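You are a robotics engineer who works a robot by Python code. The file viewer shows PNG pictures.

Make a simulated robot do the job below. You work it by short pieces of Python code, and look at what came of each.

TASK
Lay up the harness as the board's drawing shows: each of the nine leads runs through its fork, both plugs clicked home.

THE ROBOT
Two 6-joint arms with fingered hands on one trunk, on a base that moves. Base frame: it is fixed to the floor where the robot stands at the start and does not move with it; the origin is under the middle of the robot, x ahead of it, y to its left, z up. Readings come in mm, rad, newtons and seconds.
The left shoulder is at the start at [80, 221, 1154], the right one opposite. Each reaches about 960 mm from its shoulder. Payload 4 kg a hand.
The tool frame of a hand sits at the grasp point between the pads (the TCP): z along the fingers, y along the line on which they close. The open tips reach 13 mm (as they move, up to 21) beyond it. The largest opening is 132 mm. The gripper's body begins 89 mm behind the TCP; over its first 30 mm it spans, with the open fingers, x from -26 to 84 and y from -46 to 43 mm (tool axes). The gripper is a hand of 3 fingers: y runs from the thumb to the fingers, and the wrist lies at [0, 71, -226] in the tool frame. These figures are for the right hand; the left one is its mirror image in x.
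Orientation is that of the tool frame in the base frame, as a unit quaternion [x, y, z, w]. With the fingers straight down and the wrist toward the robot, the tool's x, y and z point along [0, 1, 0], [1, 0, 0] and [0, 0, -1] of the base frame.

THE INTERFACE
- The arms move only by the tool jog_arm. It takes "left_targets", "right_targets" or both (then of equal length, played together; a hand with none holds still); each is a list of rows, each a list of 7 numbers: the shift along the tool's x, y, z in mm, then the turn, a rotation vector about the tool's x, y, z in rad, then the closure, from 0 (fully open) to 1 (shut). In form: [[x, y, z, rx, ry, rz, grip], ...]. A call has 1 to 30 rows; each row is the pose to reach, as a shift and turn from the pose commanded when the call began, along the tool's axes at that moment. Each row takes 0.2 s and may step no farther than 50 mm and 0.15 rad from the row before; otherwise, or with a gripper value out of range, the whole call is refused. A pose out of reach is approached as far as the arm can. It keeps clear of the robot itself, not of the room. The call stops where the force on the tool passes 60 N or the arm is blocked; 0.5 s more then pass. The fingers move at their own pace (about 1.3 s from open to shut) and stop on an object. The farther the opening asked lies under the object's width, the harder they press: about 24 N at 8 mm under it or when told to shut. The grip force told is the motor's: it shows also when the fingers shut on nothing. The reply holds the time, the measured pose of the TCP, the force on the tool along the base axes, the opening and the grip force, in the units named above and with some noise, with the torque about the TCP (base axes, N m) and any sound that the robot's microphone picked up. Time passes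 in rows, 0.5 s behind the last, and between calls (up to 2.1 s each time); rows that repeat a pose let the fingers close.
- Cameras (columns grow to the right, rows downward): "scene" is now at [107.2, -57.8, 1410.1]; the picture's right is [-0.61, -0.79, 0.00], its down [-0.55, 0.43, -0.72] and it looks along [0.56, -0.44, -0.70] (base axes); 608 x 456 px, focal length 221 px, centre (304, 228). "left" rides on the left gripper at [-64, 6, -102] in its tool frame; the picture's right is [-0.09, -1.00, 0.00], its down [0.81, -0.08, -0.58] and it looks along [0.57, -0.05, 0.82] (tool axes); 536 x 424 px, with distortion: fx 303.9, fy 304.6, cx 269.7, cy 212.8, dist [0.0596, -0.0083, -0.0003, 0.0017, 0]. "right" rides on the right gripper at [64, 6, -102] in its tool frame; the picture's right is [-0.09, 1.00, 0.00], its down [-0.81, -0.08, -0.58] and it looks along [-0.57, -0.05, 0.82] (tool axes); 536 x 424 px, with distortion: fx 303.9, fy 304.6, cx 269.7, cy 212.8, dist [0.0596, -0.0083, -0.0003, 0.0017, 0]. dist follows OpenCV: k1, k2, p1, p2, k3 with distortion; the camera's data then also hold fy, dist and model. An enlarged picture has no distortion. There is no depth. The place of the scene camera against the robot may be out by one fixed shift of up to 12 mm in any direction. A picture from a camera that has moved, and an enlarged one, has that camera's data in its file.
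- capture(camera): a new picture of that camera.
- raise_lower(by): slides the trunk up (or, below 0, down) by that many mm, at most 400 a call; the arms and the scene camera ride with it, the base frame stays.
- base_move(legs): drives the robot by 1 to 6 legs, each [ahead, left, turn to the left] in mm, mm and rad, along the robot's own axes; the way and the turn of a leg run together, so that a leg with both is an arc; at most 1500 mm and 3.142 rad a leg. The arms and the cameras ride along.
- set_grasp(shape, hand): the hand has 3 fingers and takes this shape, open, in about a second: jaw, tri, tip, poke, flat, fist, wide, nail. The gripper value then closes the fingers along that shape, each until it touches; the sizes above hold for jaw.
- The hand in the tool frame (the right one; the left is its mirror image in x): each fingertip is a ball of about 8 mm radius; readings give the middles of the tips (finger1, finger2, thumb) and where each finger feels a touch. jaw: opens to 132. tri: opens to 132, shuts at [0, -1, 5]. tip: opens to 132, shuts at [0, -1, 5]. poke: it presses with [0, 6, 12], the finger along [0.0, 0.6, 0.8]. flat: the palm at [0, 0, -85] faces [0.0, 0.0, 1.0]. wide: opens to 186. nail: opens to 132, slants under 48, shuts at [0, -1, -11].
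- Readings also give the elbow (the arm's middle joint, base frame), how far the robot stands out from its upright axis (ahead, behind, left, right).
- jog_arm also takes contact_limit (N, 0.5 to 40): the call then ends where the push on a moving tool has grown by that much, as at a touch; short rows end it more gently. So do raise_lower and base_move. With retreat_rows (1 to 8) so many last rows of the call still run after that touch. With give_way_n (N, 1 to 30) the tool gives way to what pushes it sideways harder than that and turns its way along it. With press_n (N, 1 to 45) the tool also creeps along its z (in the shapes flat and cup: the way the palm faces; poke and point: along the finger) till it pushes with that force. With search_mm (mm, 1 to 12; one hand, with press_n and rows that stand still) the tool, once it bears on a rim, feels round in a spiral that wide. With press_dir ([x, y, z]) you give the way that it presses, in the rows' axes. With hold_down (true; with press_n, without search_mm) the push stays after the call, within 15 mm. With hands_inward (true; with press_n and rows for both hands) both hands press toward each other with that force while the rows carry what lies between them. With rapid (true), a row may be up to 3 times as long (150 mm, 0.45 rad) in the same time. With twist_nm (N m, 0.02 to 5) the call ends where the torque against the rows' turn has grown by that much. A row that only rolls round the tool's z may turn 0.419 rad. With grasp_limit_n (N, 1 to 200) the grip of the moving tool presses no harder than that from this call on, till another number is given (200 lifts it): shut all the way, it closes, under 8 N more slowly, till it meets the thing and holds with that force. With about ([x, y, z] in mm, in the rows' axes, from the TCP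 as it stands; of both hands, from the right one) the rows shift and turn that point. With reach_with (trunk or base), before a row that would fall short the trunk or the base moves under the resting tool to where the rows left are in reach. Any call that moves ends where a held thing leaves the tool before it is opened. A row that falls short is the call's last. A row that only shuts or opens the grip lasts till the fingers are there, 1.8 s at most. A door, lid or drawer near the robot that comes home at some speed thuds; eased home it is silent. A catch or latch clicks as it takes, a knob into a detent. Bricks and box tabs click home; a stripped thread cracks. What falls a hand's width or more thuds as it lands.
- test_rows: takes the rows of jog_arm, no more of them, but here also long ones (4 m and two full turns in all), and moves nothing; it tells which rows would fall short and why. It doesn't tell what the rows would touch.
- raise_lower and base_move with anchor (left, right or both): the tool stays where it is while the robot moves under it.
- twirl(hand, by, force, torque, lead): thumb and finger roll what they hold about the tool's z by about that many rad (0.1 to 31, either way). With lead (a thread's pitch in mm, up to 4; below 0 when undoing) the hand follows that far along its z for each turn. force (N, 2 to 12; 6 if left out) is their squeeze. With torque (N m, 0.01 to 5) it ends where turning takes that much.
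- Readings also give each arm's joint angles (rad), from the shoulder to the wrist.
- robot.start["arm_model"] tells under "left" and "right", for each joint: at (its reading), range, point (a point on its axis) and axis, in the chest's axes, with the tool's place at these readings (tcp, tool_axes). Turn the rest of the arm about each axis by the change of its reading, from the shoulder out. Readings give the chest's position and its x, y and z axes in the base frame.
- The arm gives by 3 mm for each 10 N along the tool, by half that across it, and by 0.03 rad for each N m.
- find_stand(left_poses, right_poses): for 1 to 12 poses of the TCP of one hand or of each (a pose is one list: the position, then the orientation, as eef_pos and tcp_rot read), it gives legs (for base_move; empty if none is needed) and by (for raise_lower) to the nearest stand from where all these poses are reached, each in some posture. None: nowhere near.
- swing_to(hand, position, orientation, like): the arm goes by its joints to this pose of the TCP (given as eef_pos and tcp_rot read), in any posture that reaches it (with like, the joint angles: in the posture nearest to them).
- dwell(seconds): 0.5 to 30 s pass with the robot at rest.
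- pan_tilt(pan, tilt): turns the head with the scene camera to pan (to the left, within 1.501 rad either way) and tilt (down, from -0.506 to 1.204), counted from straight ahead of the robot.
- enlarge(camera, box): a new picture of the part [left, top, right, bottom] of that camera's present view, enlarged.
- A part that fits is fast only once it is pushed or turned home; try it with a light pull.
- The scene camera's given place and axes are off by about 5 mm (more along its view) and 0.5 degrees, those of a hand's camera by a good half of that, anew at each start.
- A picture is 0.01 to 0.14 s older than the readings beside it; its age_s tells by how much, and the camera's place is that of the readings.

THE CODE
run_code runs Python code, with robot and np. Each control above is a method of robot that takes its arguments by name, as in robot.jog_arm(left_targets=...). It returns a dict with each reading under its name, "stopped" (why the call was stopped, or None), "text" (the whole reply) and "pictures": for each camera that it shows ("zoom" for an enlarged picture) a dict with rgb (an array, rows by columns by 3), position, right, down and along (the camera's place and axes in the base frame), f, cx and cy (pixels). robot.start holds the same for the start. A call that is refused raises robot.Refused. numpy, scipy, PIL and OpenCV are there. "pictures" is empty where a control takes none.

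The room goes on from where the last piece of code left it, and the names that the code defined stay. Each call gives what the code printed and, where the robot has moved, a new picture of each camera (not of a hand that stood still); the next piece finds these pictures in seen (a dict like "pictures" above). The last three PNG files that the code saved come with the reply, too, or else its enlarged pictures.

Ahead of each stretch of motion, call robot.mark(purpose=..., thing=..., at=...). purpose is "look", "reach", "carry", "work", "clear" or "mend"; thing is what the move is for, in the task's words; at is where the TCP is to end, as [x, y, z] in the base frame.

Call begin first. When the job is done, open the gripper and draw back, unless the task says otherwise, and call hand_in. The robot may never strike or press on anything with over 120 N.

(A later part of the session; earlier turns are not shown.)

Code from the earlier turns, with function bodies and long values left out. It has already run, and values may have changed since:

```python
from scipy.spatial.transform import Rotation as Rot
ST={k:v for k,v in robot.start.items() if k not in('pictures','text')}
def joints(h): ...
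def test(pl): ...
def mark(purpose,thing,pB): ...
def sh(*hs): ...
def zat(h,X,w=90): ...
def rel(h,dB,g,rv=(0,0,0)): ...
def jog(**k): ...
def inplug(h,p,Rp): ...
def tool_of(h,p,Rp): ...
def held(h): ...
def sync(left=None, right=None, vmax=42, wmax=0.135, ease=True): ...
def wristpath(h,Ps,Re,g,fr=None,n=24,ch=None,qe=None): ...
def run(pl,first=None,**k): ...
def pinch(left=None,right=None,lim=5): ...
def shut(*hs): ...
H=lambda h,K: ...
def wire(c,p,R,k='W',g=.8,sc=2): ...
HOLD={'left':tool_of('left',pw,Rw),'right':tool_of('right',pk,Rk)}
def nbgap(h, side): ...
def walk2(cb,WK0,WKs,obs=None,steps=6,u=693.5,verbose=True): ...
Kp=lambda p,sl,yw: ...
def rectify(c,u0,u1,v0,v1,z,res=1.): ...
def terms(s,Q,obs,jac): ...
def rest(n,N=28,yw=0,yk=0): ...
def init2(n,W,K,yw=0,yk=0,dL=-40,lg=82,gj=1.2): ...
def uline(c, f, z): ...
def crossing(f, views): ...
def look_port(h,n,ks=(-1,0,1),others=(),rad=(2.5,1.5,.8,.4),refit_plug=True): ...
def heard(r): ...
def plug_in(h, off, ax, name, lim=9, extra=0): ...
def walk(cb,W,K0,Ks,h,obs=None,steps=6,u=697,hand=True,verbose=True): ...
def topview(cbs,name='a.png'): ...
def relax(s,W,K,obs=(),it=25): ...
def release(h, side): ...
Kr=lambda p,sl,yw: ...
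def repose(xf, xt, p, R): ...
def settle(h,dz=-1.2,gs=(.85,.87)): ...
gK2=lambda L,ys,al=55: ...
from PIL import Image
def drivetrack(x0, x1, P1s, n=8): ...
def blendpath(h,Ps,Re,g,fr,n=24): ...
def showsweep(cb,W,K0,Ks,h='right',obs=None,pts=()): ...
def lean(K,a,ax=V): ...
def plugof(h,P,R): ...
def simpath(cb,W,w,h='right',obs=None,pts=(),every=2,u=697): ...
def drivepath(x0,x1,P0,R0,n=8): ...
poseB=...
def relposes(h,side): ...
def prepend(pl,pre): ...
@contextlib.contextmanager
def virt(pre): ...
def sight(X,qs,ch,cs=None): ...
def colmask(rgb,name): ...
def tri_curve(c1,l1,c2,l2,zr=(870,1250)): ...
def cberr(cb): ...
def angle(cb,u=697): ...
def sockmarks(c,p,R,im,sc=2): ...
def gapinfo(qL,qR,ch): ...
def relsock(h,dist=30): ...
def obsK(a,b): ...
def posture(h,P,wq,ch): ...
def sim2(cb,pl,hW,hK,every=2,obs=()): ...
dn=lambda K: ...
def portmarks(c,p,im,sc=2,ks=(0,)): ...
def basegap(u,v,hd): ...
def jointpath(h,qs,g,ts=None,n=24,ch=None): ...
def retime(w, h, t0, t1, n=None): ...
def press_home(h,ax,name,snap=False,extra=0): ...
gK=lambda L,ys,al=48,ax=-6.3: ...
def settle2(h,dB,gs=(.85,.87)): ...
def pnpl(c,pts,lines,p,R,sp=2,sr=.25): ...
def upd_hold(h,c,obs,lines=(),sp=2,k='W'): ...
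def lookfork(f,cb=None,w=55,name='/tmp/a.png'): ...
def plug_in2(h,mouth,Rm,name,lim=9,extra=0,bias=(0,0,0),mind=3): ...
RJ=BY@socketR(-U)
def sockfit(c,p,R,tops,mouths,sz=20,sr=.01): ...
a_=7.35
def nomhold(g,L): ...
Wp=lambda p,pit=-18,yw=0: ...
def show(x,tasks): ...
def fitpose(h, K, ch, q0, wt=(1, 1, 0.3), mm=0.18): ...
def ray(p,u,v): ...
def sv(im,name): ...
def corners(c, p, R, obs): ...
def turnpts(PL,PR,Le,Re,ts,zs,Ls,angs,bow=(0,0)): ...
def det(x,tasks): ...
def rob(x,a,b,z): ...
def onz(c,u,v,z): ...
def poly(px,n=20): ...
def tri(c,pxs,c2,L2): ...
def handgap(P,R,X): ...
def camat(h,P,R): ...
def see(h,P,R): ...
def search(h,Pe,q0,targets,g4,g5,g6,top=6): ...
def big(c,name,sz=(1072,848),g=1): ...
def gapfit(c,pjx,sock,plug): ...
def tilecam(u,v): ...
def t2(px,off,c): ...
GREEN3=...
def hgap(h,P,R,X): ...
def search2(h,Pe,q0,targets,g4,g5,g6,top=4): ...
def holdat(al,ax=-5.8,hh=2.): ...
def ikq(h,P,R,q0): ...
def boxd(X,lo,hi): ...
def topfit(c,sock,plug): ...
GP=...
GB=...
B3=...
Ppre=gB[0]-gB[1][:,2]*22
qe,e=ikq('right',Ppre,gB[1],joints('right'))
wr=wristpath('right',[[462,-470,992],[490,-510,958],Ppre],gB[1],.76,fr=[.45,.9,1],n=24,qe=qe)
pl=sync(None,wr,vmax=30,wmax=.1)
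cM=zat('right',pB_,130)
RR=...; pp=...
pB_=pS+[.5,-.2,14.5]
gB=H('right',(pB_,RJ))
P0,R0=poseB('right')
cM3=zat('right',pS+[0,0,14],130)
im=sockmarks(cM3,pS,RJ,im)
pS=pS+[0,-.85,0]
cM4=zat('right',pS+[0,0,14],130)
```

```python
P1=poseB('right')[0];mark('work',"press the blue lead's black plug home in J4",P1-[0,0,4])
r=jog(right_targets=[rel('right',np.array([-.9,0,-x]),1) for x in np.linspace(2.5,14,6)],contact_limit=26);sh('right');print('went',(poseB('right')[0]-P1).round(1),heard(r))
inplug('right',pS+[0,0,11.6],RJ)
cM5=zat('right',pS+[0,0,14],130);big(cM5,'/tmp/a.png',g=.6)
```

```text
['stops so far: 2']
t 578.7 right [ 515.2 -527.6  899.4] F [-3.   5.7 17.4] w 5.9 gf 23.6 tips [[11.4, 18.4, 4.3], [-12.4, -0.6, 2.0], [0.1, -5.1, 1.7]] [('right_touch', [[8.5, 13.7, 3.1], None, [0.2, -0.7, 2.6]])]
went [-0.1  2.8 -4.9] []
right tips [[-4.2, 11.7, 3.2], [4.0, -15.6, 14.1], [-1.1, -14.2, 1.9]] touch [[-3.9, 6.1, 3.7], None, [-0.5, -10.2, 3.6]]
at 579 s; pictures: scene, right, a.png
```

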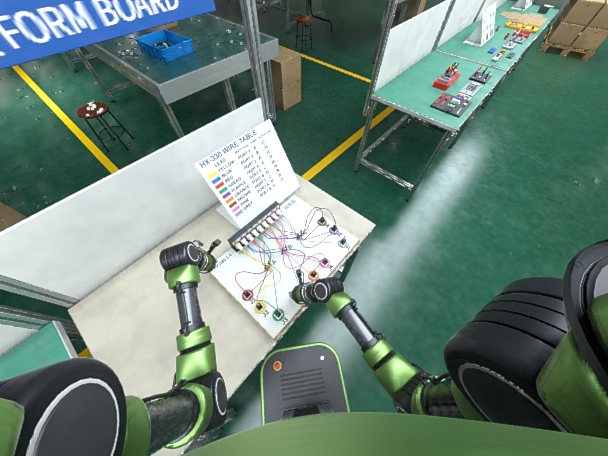

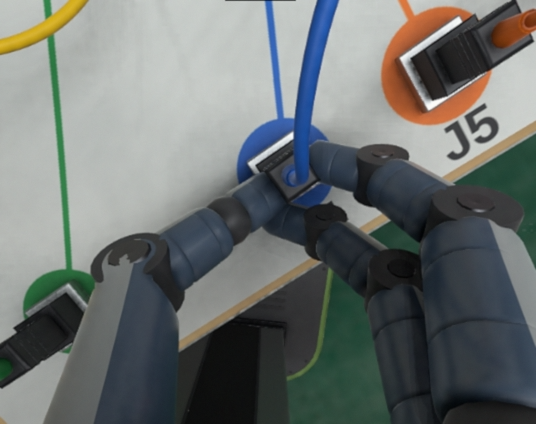

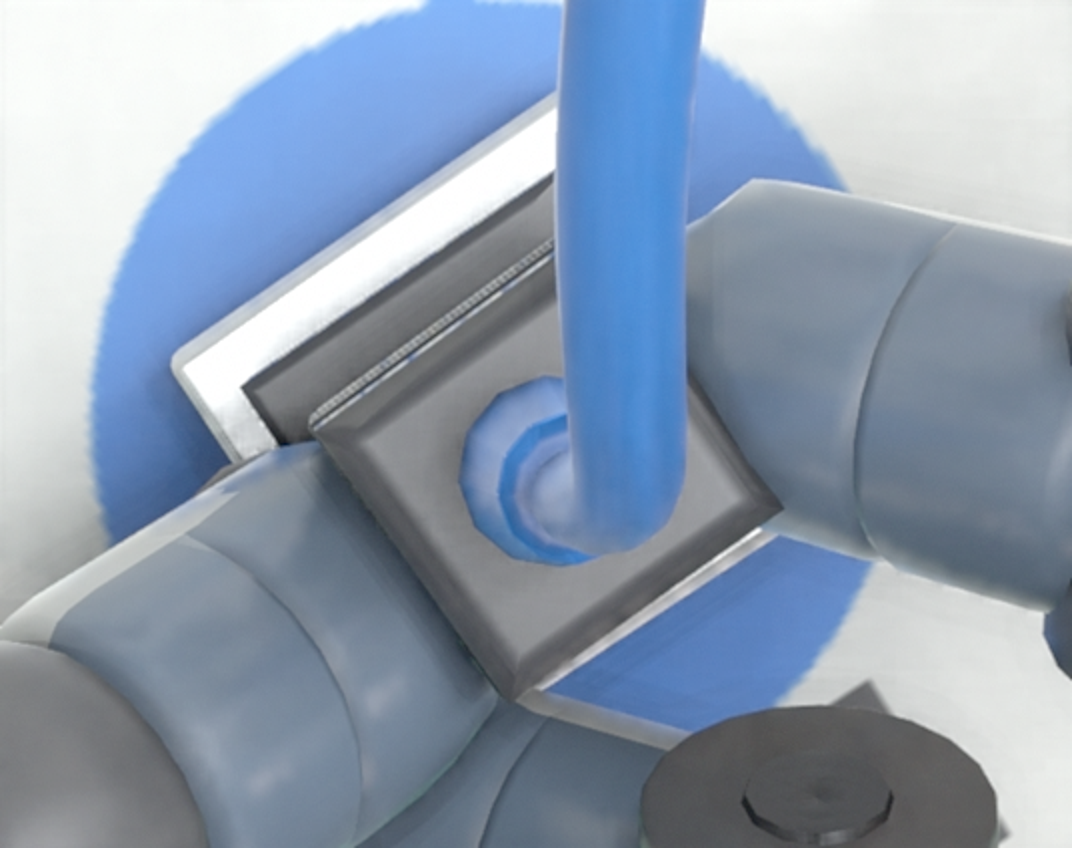

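```python
P2=poseB('right')[0];mark('work',"blue lead's black plug in J4, light pull",P2+[0,0,4])
r=jog(right_targets=[rel('right',np.array([0,.9,15.])*f_,1) for f_ in(.4,.75,.92,1,1,1)]);sh('right');print((poseB('right')[0]-P2).round(1),heard(r),[l for l in r['text'].split('\n') if 'right_mean' in l])
cM6=zat('right',pS+[0,0,14],130);big(cM6,'/tmp/a.png',g=.6)
```

```text
['stops so far: 2']
t 580.0 right [ 517.6 -529.9  903.2] F [ 0.6  2.2 -3.3] w 4.2 gf 24.3 tips [[12.6, 19.0, 5.7], [-12.4, -0.6, 2.0], [-0.5, -5.3, 1.5]] [('right_touch', [[8.6, 14.2, 4.3], None, [-0.8, -1.0, 3.1]])]
[ 2.4 -2.3  3.8] [] ['right_mean force: [1.35, 2.33, -3.1]']
at 580 s; pictures: scene, right, a.png
```

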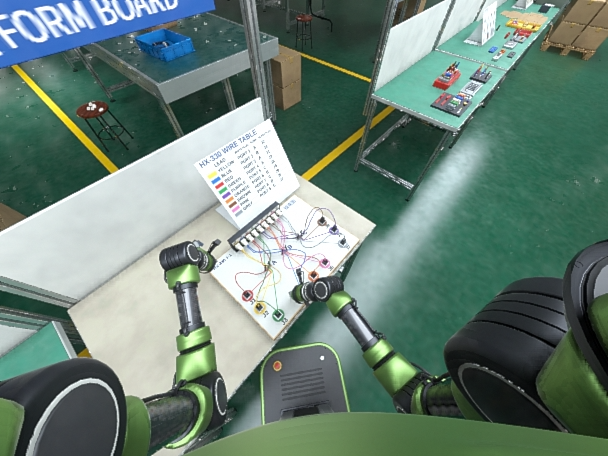

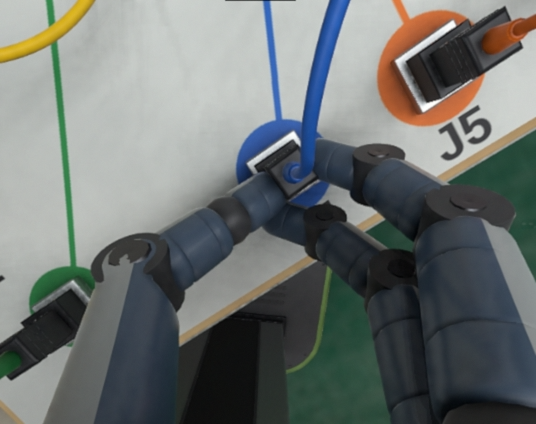

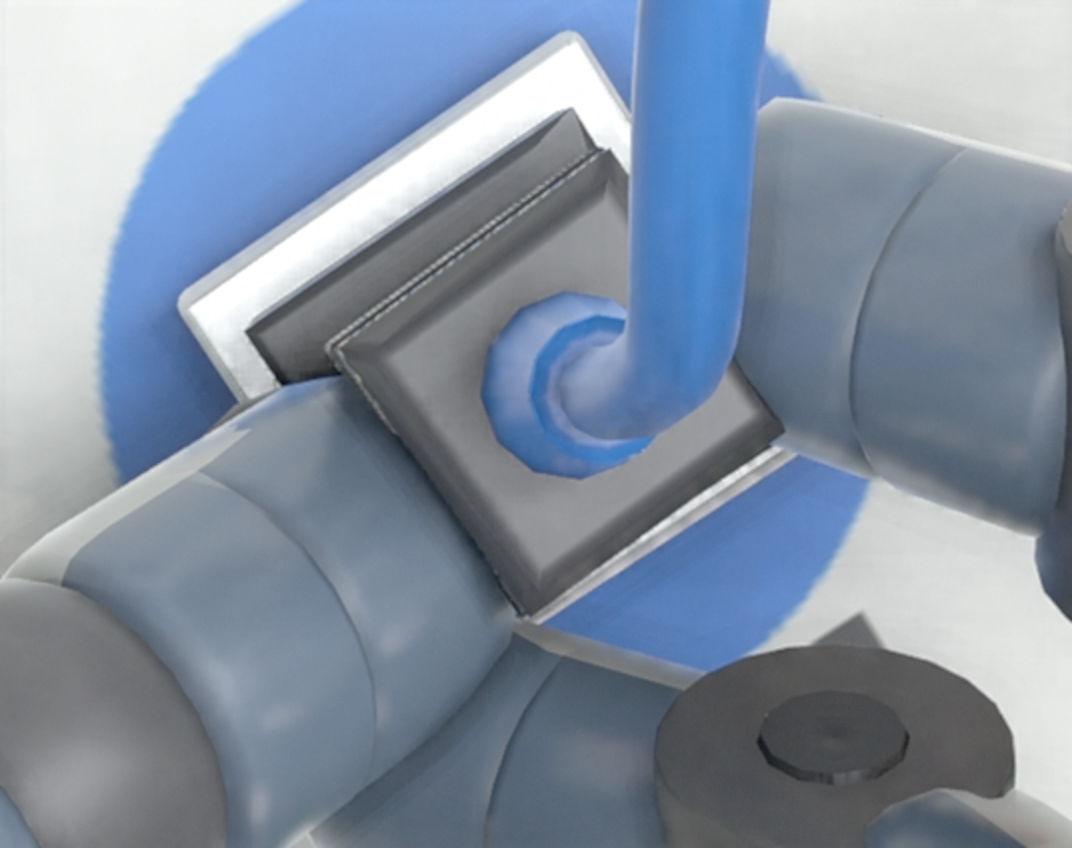

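```python
P3=poseB('right')[0]
r=jog(right_targets=[rel('right',np.array([0,.3,2.5])*f_,1) for f_ in(.6,1,1,1)]);sh('right');print((poseB('right')[0]-P3).round(1),heard(r),[l for l in r['text'].split('\n') if 'right_mean' in l])
cM7=zat('right',pS+[0,0,14],130);big(cM7,'/tmp/a.png',g=.6)
```

```text
['heard: pop', 'stops so far: 2']
t 581.4 right [ 516.5 -529.5  909.8] F [-0.2  1.6  1.6] w 3.1 gf 16.3 tips [[12.6, 19.0, 5.7], [-11.7, 0.1, 3.2], [0.1, -6.6, 2.9]] [('right_touch', [[8.8, 13.9, 3.7], None, [0.3, -1.2, 3.8]])]
[-1.2  0.4  6.6] ['heard: pop'] ['right_mean force: [0.46, 1.36, -0.36]']
at 581 s; pictures: scene, right, a.png
```

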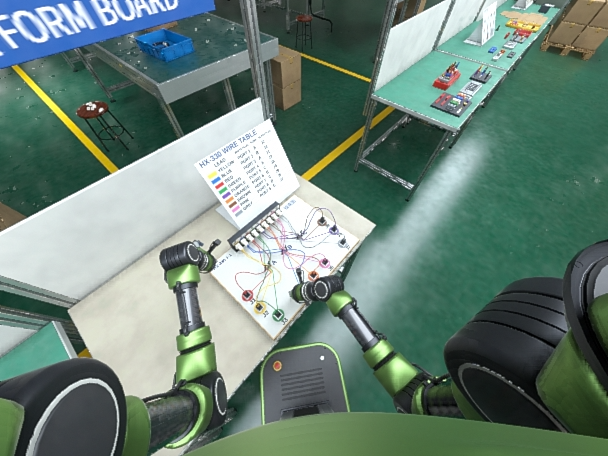

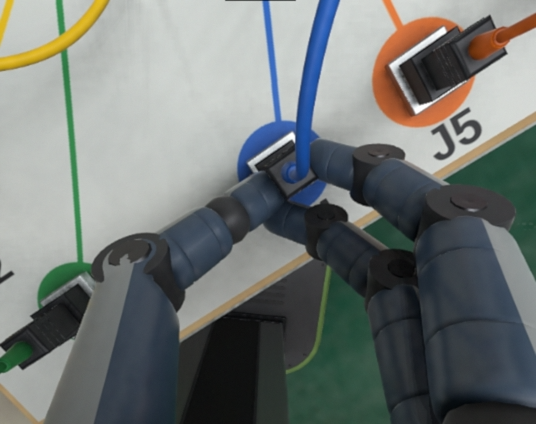

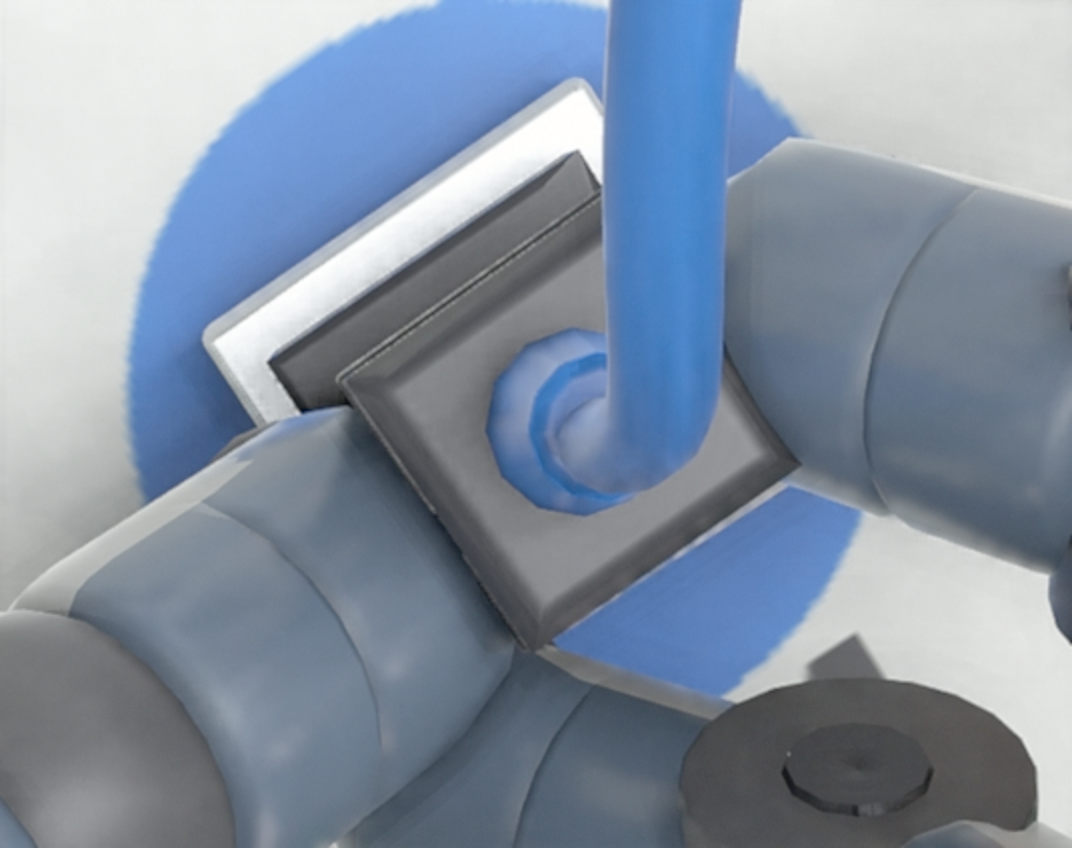

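```python
P3=poseB('right')[0];mark('mend',"blue lead's black plug, freed by the pull, lifted clear of J4",P3+[0,0,5])
r=jog(right_targets=[rel('right',np.array([0,.3,5.]),1)]);sh('right');print((poseB('right')[0]-P3).round(1),heard(r))
cM8=zat('right',pS+[0,0,16],130);big(cM8,'/tmp/a.png',g=.6)
```

```text
['stops so far: 2']
t 582.1 right [ 515.  -530.5  912.5] F [ 1.  -0.4  0. ] w 4.2 gf 10.6 tips [[11.6, 18.7, 4.7], [-11.7, 0.1, 3.2], [-0.4, -5.9, 1.8]] [('right_touch', [[8.4, 14.2, 3.6], None, [-0.1, -1.3, 3.8]])]
[-1.5 -1.   2.7] []
at 582 s; pictures: scene, right, a.png
```

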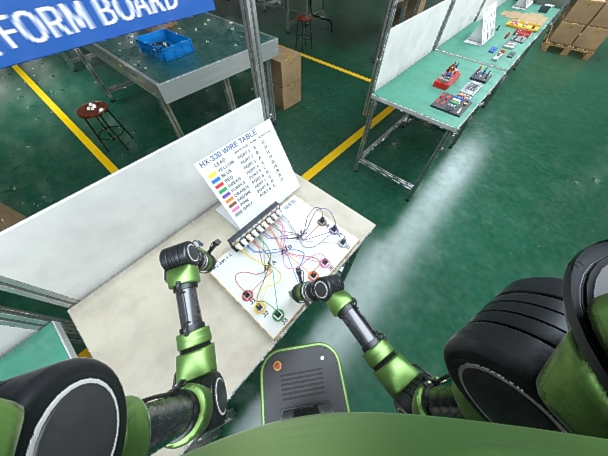

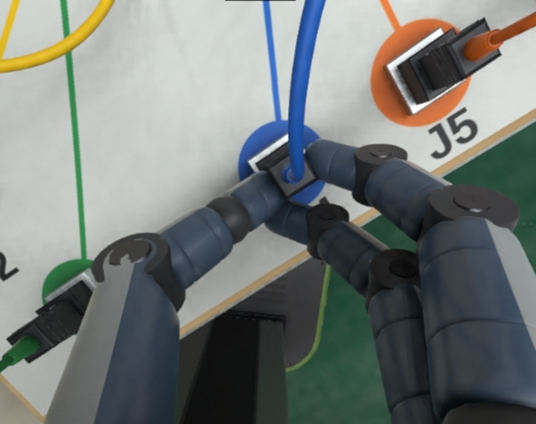

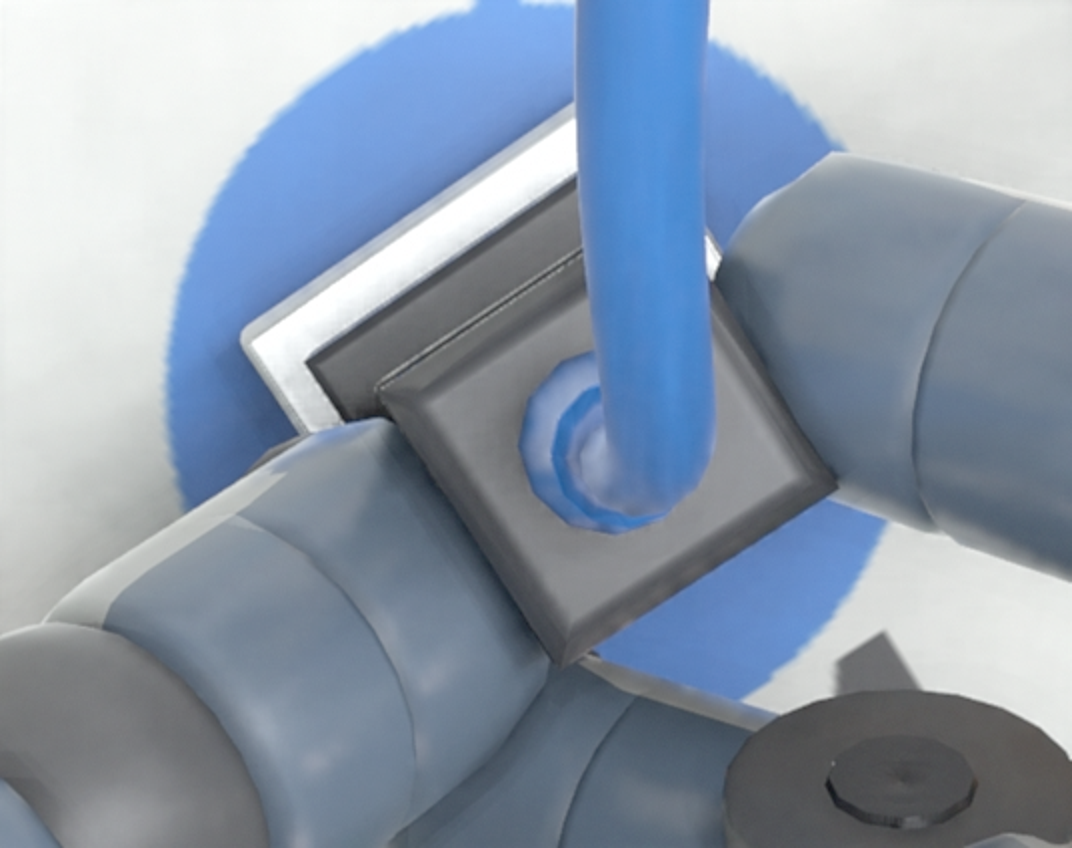

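```python
pS5,_=pnpl(cM8,[((0,-10.5,-10.5),(305,361))],[((0,-10.5,-10.5),(0,10.5,-10.5),[(576,176)]),((0,-10.5,-10.5),(0,-10.5,10.5),[(345,421)])],pS,RJ,sp=(3,3,.3),sr=.004)
oK=[((-9.6,-a_,-a_),(380,394)),((-9.6,-a_,a_),(563,665)),((-9.6,a_,a_),(839,485))]
lines=[((-9.6,-a_,-a_),(-9.6,a_,-a_),[(583,256)]),((-9.6,a_,-a_),(-9.6,a_,a_),[(715,285)])]
p0,R0_=held('right');p,R=pnpl(cM8,oK,lines,p0,RJ,sp=3,sr=.03);HOLD['right']=tool_of('right',p,R);inplug('right',p,R)
print(pS5,p-pS5,p+20.1*R[:,0]-pS5,np.degrees(Rot.from_matrix(RJ.T@R).as_rotvec()),poseB('right')[0])
im=wire(cM8,p,R,'K',.6);im=sockmarks(cM8,pS5,RJ,im);Image.fromarray(im).save('/tmp/a.png')
```

```text
rms 0.03
rms 0.04
right tips [[-4.0, 12.9, 2.6], [4.3, -13.8, 13.2], [-1.1, -14.5, 1.5]] touch [[-3.6, 7.3, 3.4], None, [0.5, -9.9, 2.8]]
[ 518.651 -538.832  884.964] [ 0.875 -1.24  24.43 ] [ 0.924 -1.24   4.33 ] [-0.196  0.139 -0.002] [ 514.977 -530.508  912.5  ]
at 582 s; pictures: a.png
```

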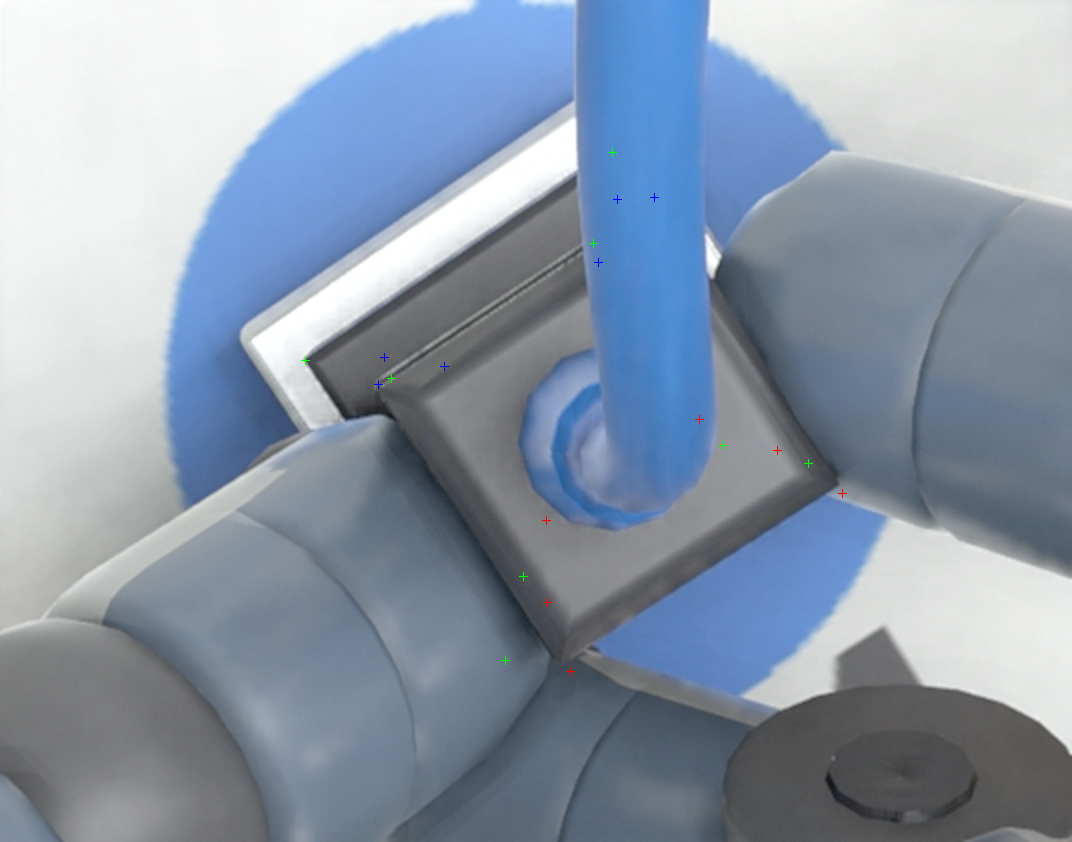

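```python
def appoff(c,sc,sl,pl_):
    ps,_=pnpl(c,sc,sl,pS,RJ,sp=(3,3,3 if len(sc)>1 else .3),sr=.004);p,R=pnpl(c,pl_,[],ps+[0,0,14],RJ,sp=5,sr=.03);print(ps.round(1),(p-ps).round(2))
appoff(cM6,[((0,-10.5,-10.5),(246,331)),((0,10.5,-10.5),(572,107))],[],[((-9.6,-a_,-a_),(338,351)),((-9.6,-a_,a_),(529,617)),((-9.6,a_,a_),(785,430)),((-9.6,a_,-a_),(610,150))])
appoff(cM7,[((0,-10.5,-10.5),(268,364)),((0,10.5,-10.5),(579,150))],[],[((-9.6,-a_,-a_),(342,383)),((-9.6,-a_,a_),(533,652)),((-9.6,a_,a_),(801,464))])
appoff(cM4,[((0,-10.5,-10.5),(264,354)),((0,10.5,-10.5),(586,134))],[],[((-9.6,-a_,-a_),(345,368)),((-9.6,-a_,a_),(527,641)),((-9.6,a_,a_),(789,468))])
```

```text
rms 0.07
rms 0.19
[ 520.9 -537.8  884.7] [ 1.03 -1.7  14.01]
rms 0.07
rms 0.07
[ 519.8 -537.4  885.4] [ 1.37 -1.52 21.19]
rms 0.03
rms 0.16
[ 519.8 -537.9  884.5] [ 0.71 -1.29 14.17]
at 582 s; pictures: none, as the robot has not moved
```

```python
P0,R0=poseB('right');mark('work',"blue lead's black plug into J4",P0-[0,0,13])
r=jog(right_targets=[rel('right',np.array([0,0,-x]),1) for x in(2.5,5,7.6,10.2,12.8,15.4)],contact_limit=9);sh('right')
dz=P0[2]-poseB('right')[0][2];print('down %.1f'%dz,heard(r))
if dz>6:
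    P1=poseB('right')[0]
    r=jog(right_targets=[rel('right',np.array([-.5,.8,-x])*[x/15,x/15,1],1) for x in np.linspace(2.5,15.5,6)],contact_limit=26);sh('right');print('went',(poseB('right')[0]-P1).round(1),heard(r))
    inplug('right',pS+[0,0,11.6],RJ)
cN=zat('right',pS+[0,0,14],130);big(cN,'/tmp/a.png',g=.6)
```

```text
['stops so far: 2', "stopped in row 6 (right hand): the force on the tool changed by as much as was asked; the commanded pose now lies on the row's line, as far along as the tool got"]
t 584.0 right [ 516.9 -528.7  904.3] F [0.7 0.9 1. ] w 4.3 gf 24.2 tips [[11.6, 18.7, 4.7], [-12.4, -1.5, 1.4], [0.5, -4.0, 1.9]] [('right_touch', [[8.8, 15.6, 3.5], None, [0.1, 0.2, 3.3]])]
down 8.2 []
['heard: snap', 'stops so far: 2']
t 585.5 right [ 517.9 -527.4  898.7] F [-0.3  1.1 17.7] w 6.1 gf 23.7 tips [[11.6, 18.7, 4.7], [-12.4, -1.5, 1.4], [-0.3, -3.5, 0.8]] [('right_touch', [[9.1, 15.2, 2.7], None, [-1.5, -0.1, 2.0]])]
went [ 1.   1.2 -5.6] ['heard: snap']
right tips [[-3.1, 12.0, 0.3], [4.1, -16.7, 11.3], [-1.1, -13.4, 0.6]] touch [[-3.8, 7.4, 1.3], None, [0.3, -10.7, 2.9]]
at 586 s; pictures: scene, right, a.png
```

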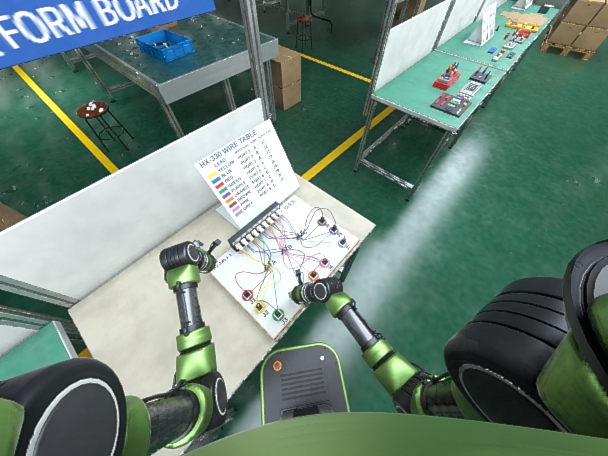

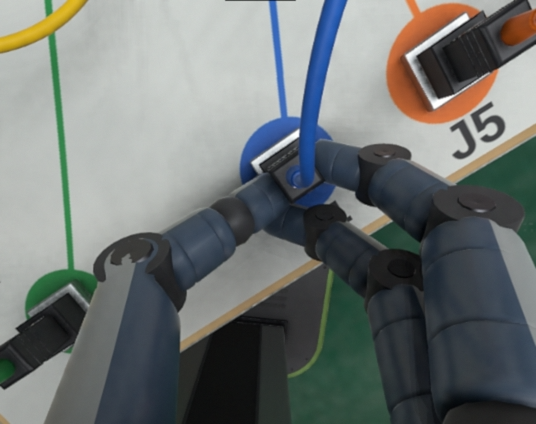

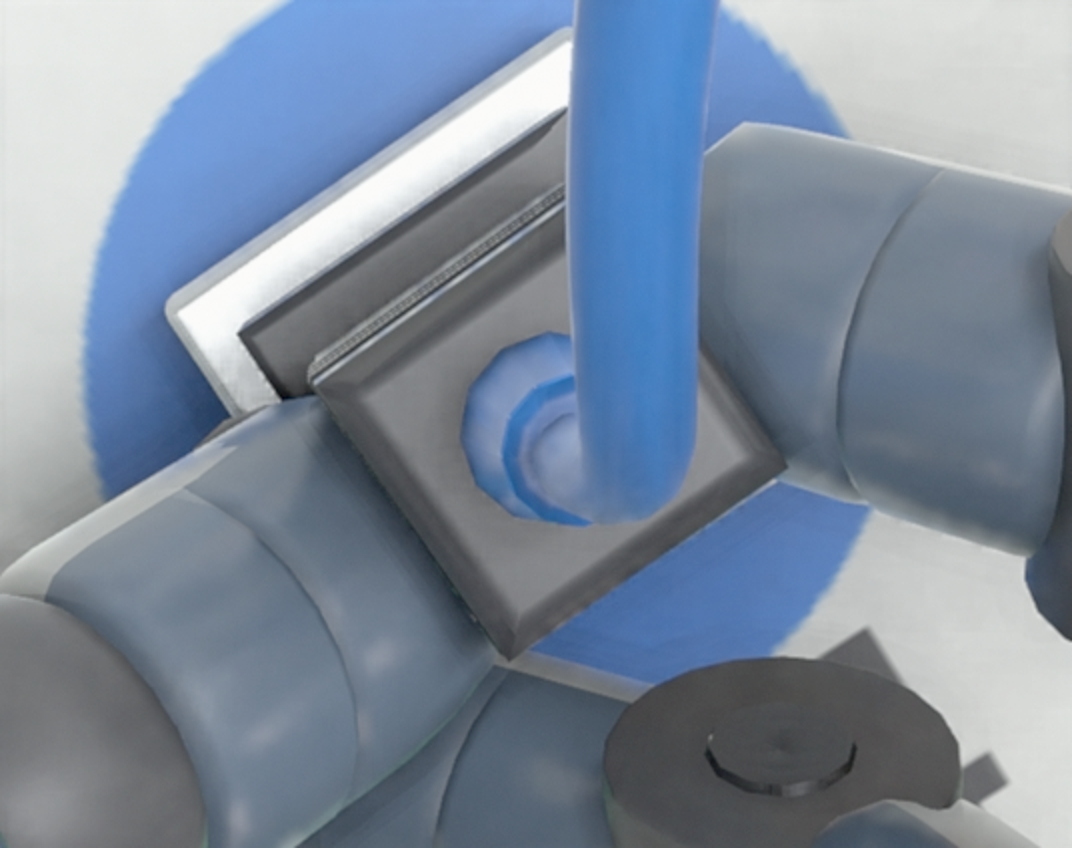

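```python
P2=poseB('right')[0];mark('work',"blue lead's black plug in J4, light pull",P2+[0,0,4])
r=jog(right_targets=[rel('right',np.array([0,0,15.])*f_,1) for f_ in(.4,.75,.92,1,1,1)]);sh('right');print((poseB('right')[0]-P2).round(1),heard(r),[l for l in r['text'].split('\n') if 'right_mean' in l])
cN2=zat('right',pS+[0,0,14],130);big(cN2,'/tmp/a.png',g=.6)
```

```text
['stops so far: 2']
t 586.8 right [ 516.7 -527.2  901. ] F [ 1.5 -0.5 -8. ] w 3.4 gf 23.7 tips [[11.6, 18.7, 4.7], [-12.0, -1.8, 2.1], [0.3, -4.5, 2.1]] [('right_touch', [[9.1, 13.8, 3.5], None, [-1.1, -1.2, 2.4]])]
[-1.2  0.2  2.3] [] ['right_mean force: [1.46, -1.08, -7.43]']
at 587 s; pictures: scene, right, a.png
```

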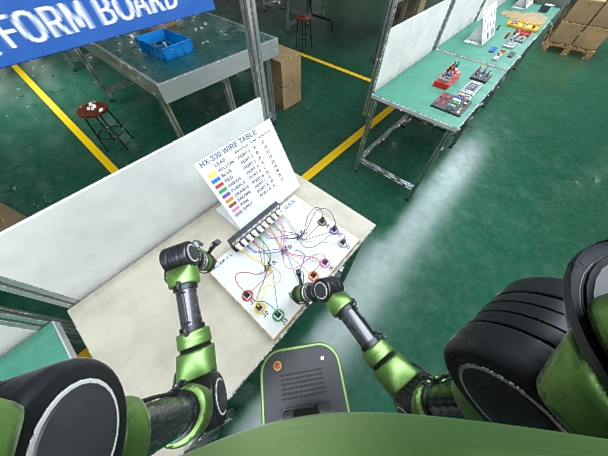

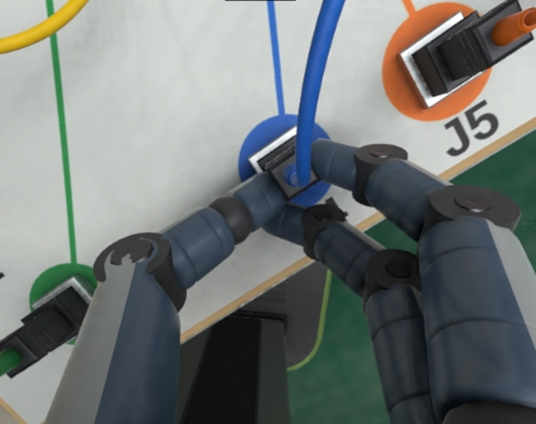

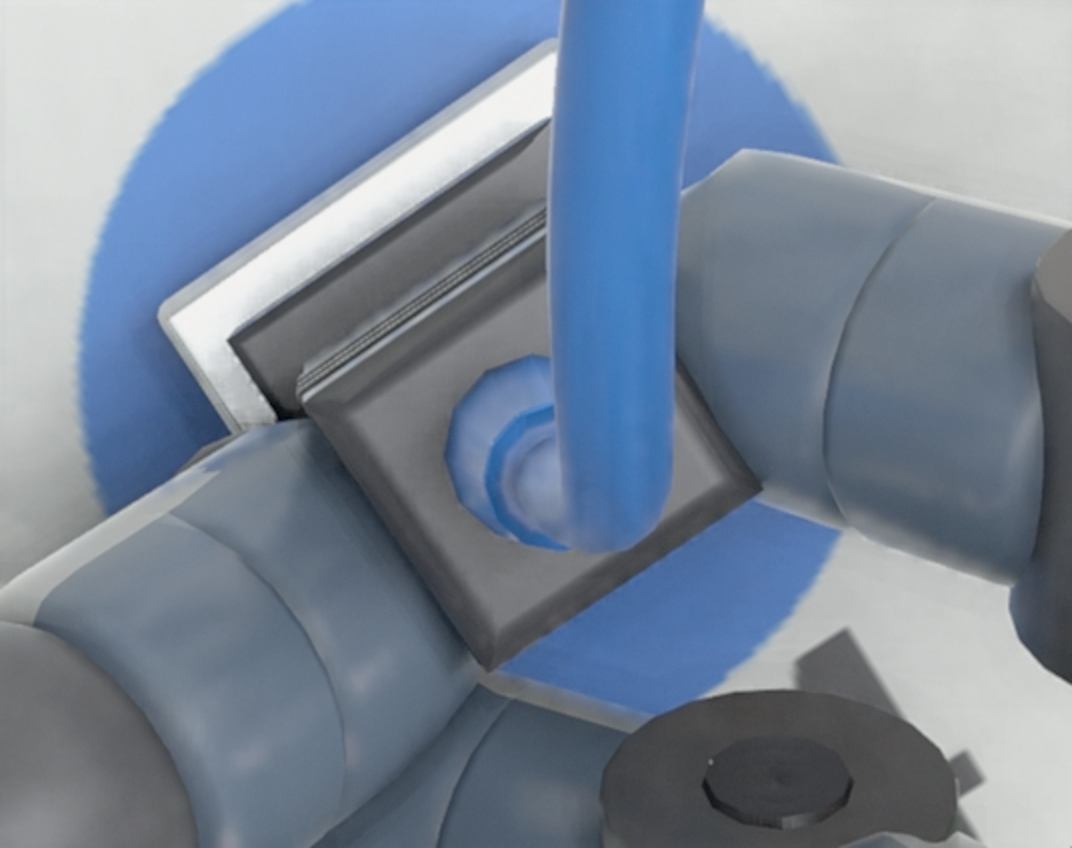

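```python
P0,R0=poseB('right');z_=R0[:,2];dnv=np.array([0,0,-5.5])
HOLD['right']=holdat(22,-4.8,2.6)
pK_=np.array([GP[0][0]+1.0,GP[0][1]+1.2,885+12.6]);gP=H('right',(pK_+[0,0,1.],RJ));Ppre=gP[0]+np.array([-16,1,13]);print(gP[0],Ppre)
pre={'right':[(P0+dnv*.6,R0,1),(P0+dnv,R0,1),(P0+dnv,R0,.76),(P0+[-2,0,2],R0,.76),(P0+[-14,3,16],R0,.76)]}
with virt(pre):
    Pv=poseB('right')[0]
    qe,e=ikq('right',Ppre,gP[1],joints('right'));print(qe.round(2),e)
    wr=wristpath('right',[[474,-545,936],[462,-610,942],[472,-672,930],Ppre],gP[1],.76,fr=[.1,.5,.9,1],n=28,qe=qe)
    pl=sync(None,wr,vmax=32,wmax=.1)
pl=prepend(pl,pre);test(pl)
BL3=poly([(520,-538,885),(520,-538,915),(522,-539,945),(533,-546,958),(545,-556,965),(570,-590,965)],6);OR3=poly([(520,-619,885),(520,-619,915),(520,-626,931),(522,-636,931),(524,-654,923),(532,-672,910),(549,-686,892)],6)
for P,R in zip(*pl['right'][:2]): print(P.round(0),round(hgap('right',P,R,BL3)),round(hgap('right',P,R,OR3)))
```

```text
[ 514.364 -689.562  904.204] [ 498.364 -688.562  917.204]
[ 0.1  -0.15  1.65  0.75 -1.41  1.03] 8.336420364814936e-07
right rows 9 ikerr 0.000 marg 0.19 dq 0.11 low 115 qend [ 0.1  -0.15  1.65  0.75 -1.42  1.03]
armgap 246 at 0
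every row is in reach
[ 517. -527.  898.] 2 51
[ 517. -527.  896.] 2 51
[ 517. -527.  896.] 2 51
[ 515. -527.  903.] 2 51
[ 503. -524.  917.] 8 60
[ 492. -527.  925.] 19 65
[ 474. -544.  936.] 33 62
[ 467. -570.  940.] 43 54
[ 463. -597.  942.] 54 49
[ 463. -625.  941.] 66 44
[ 466. -651.  936.] 79 42
[ 474. -676.  928.] 89 38
[ 490. -687.  921.] 85 25
[ 498. -689.  917.] 80 18
at 587 s; pictures: scene
```

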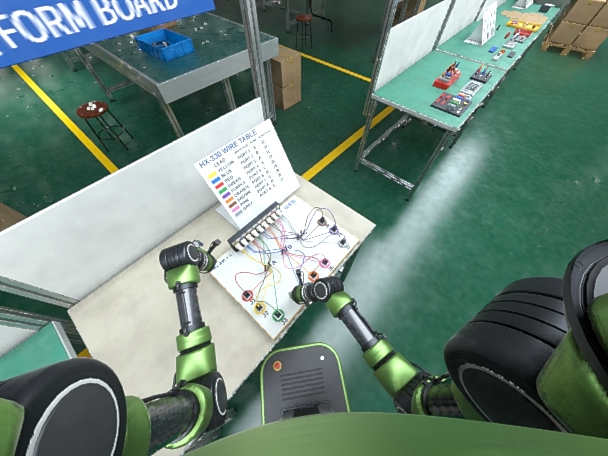

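```python
mark('mend',"pink lead's black plug, leaning in J6",Ppre)
r=run(pl);sh('right');print(heard(r))
cM=zat('right',pK_,130)
im=wire(cM,pK_,RJ,'K',.6);im=sockmarks(cM,pK_-[0,0,12.6],RJ,im);Image.fromarray(im).save('/tmp/a.png')
```

```text
['stops so far: 2']
t 591.0 right [ 496.6 -689.4  920.5] F [-0.5  0.3  0.2] w 31.1 gf 0.0 tips [[11.3, 24.5, 4.8], [-11.7, 23.8, 5.4], [0.1, -24.1, 3.8]] []
[]
at 591 s; pictures: scene, right, a.png
```

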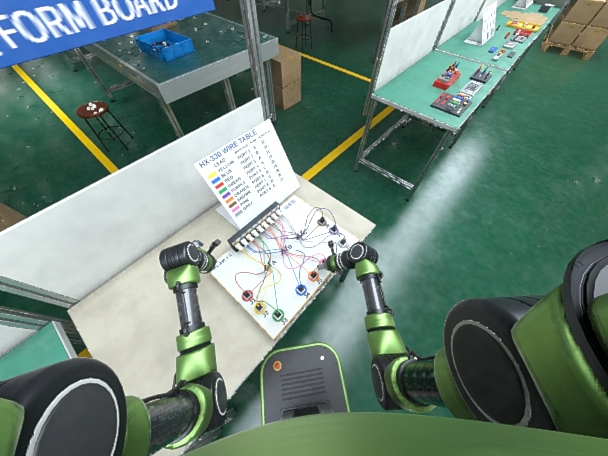

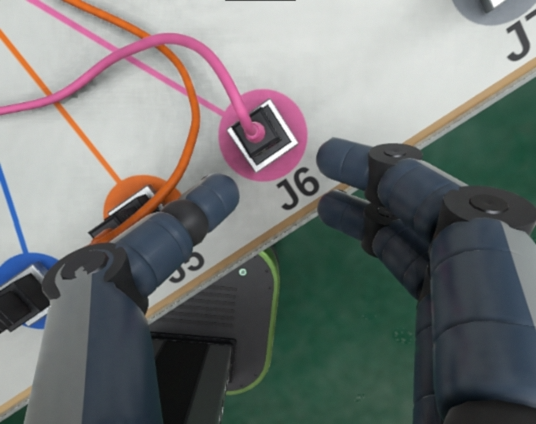

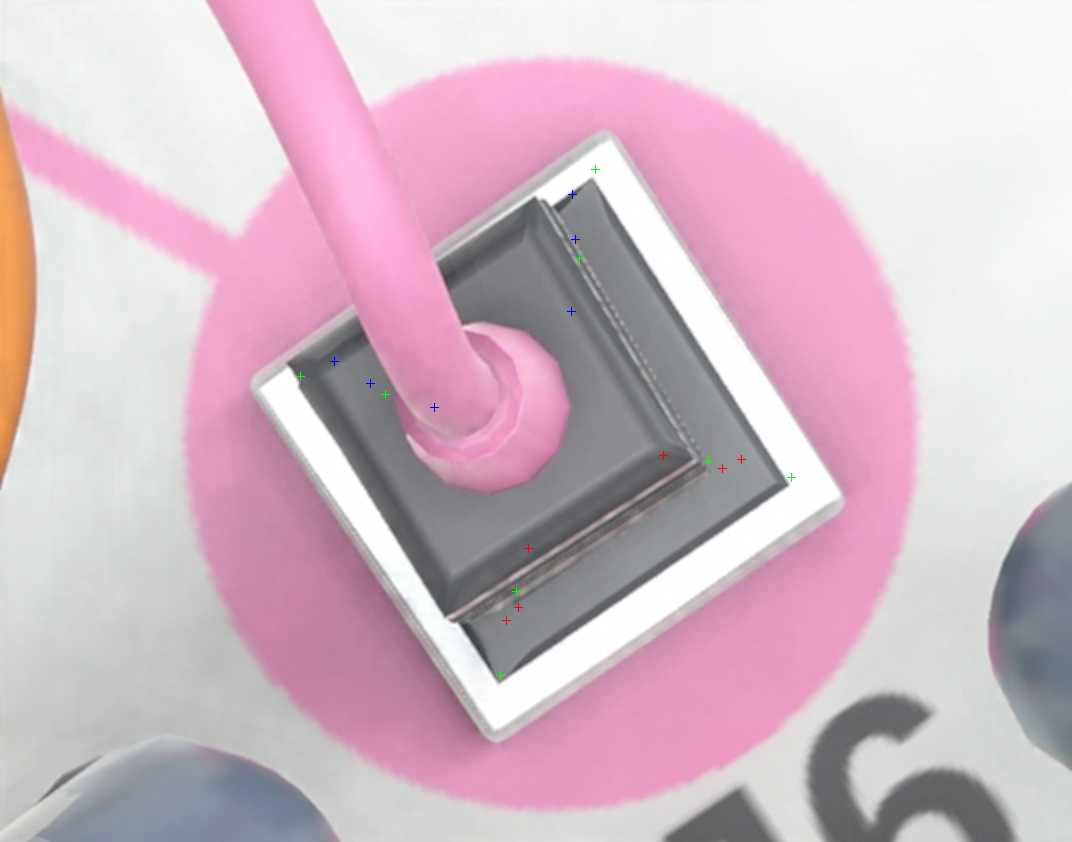

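```python
pS,_=pnpl(cM,[((0,-10.5,-10.5),(299,385)),((0,-10.5,10.5),(499,684)),((0,10.5,10.5),(789,484)),((0,10.5,-10.5),(592,178))],[],pK_-[0,0,12.6],RJ,sp=(4,4,.5),sr=.004)
pp,RR=pnpl(cM,[((-9.6,-a_,-a_),(287,364)),((-9.6,-a_,a_),(447,617)),((-9.6,a_,a_),(697,458)),((-9.6,a_,-a_),(537,197))],[],pS+[0,0,12.6],RJ,sp=(2,2,1),sr=.05);print(pS,pp-pS,np.degrees(Rot.from_matrix(RJ.T@RR).as_rotvec()))
pK_=pS+[.7,.3,13.3];gP=H('right',(pK_,RJ));P0,R0=poseB('right');print(gP[0]-P0)
mark('reach',"pink lead's black plug",gP[0])
pinch(right=gP)
print([(RJ.T@(poseB('right')[0]+poseB('right')[1]@np.array(t)-pK_)).round(1).tolist() for t in ST['right_fingertips']],poseB('right')[0]-gP[0])
cM3=zat('right',pS+[0,0,14],130)
im=wire(cM3,pK_,RJ,'K',.6);im=sockmarks(cM3,pS,RJ,im);Image.fromarray(im).save('/tmp/a.png')
```

```text
rms 0.05
rms 0.11
[ 519.86  -697.548  884.979] [ 1.543  1.502 13.851] [ 1.478 -0.175  0.321]
[ 18.102   0.554 -16.617]
['stops so far: 2']
t 592.5 right [ 514.7 -689.2  904.3] F [-0.6 -1.1  1.2] w 31.7 gf 0.0 tips [[11.3, 24.5, 4.8], [-11.7, 23.8, 5.4], [0.1, -24.1, 3.8]] []
[[-7.0, 19.4, 6.8], [2.5, 9.1, 25.1], [-1.6, -28.3, -6.8]] [-0.068 -0.313  0.417]
at 592 s; pictures: scene, right, a.png
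```

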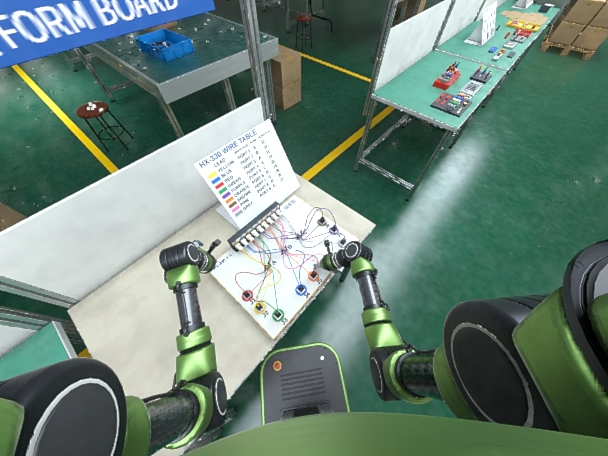

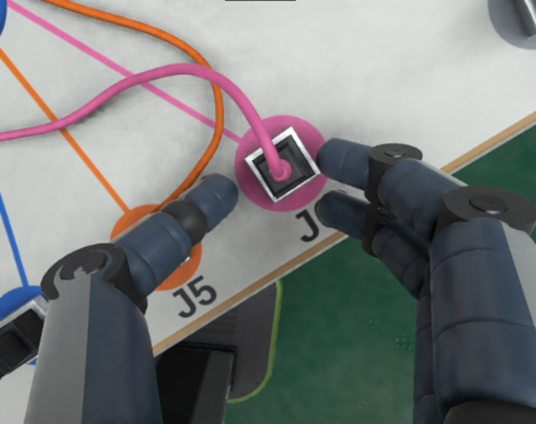

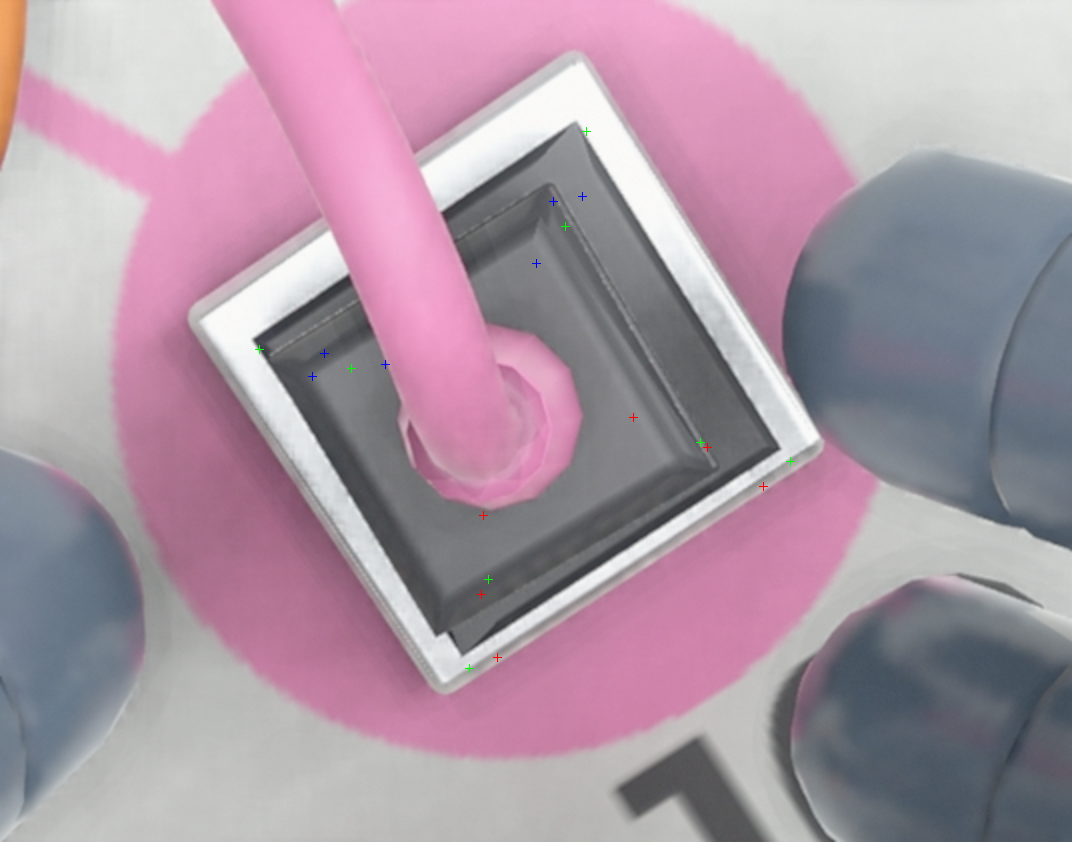

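```python
pS=pS+[.7,0,0]
r=jog(right_targets=[rel('right',np.array([1.3,.8,-.2]),.8),rel('right',np.array([1.3,.8,-.2]),1)]);sh('right');inplug('right',pS+[.7,.3,12.6],RJ)
cM4=zat('right',pS+[0,0,14],130);big(cM4,'/tmp/a.png',g=.6)
```

```text
['stops so far: 2']
t 594.4 right [ 515.7 -688.9  903.6] F [-0.9 -0.5  0.7] w 3.7 gf 4.5 tips [[11.7, 20.1, 4.8], [-11.9, 3.6, 4.5], [-0.5, -9.2, 4.8]] [('right_touch', [[8.4, 13.2, 4.0], [-9.8, 3.0, 14.1], [4.4, -2.6, 5.1]])]
right tips [[-7.0, 15.3, 4.1], [2.6, -9.3, 15.6], [-1.0, -15.6, 0.1]] touch [[-6.1, 7.7, 3.7], [10.6, -6.8, 10.5], [-2.9, -7.6, -0.9]]
at 594 s; pictures: scene, right, a.png
```

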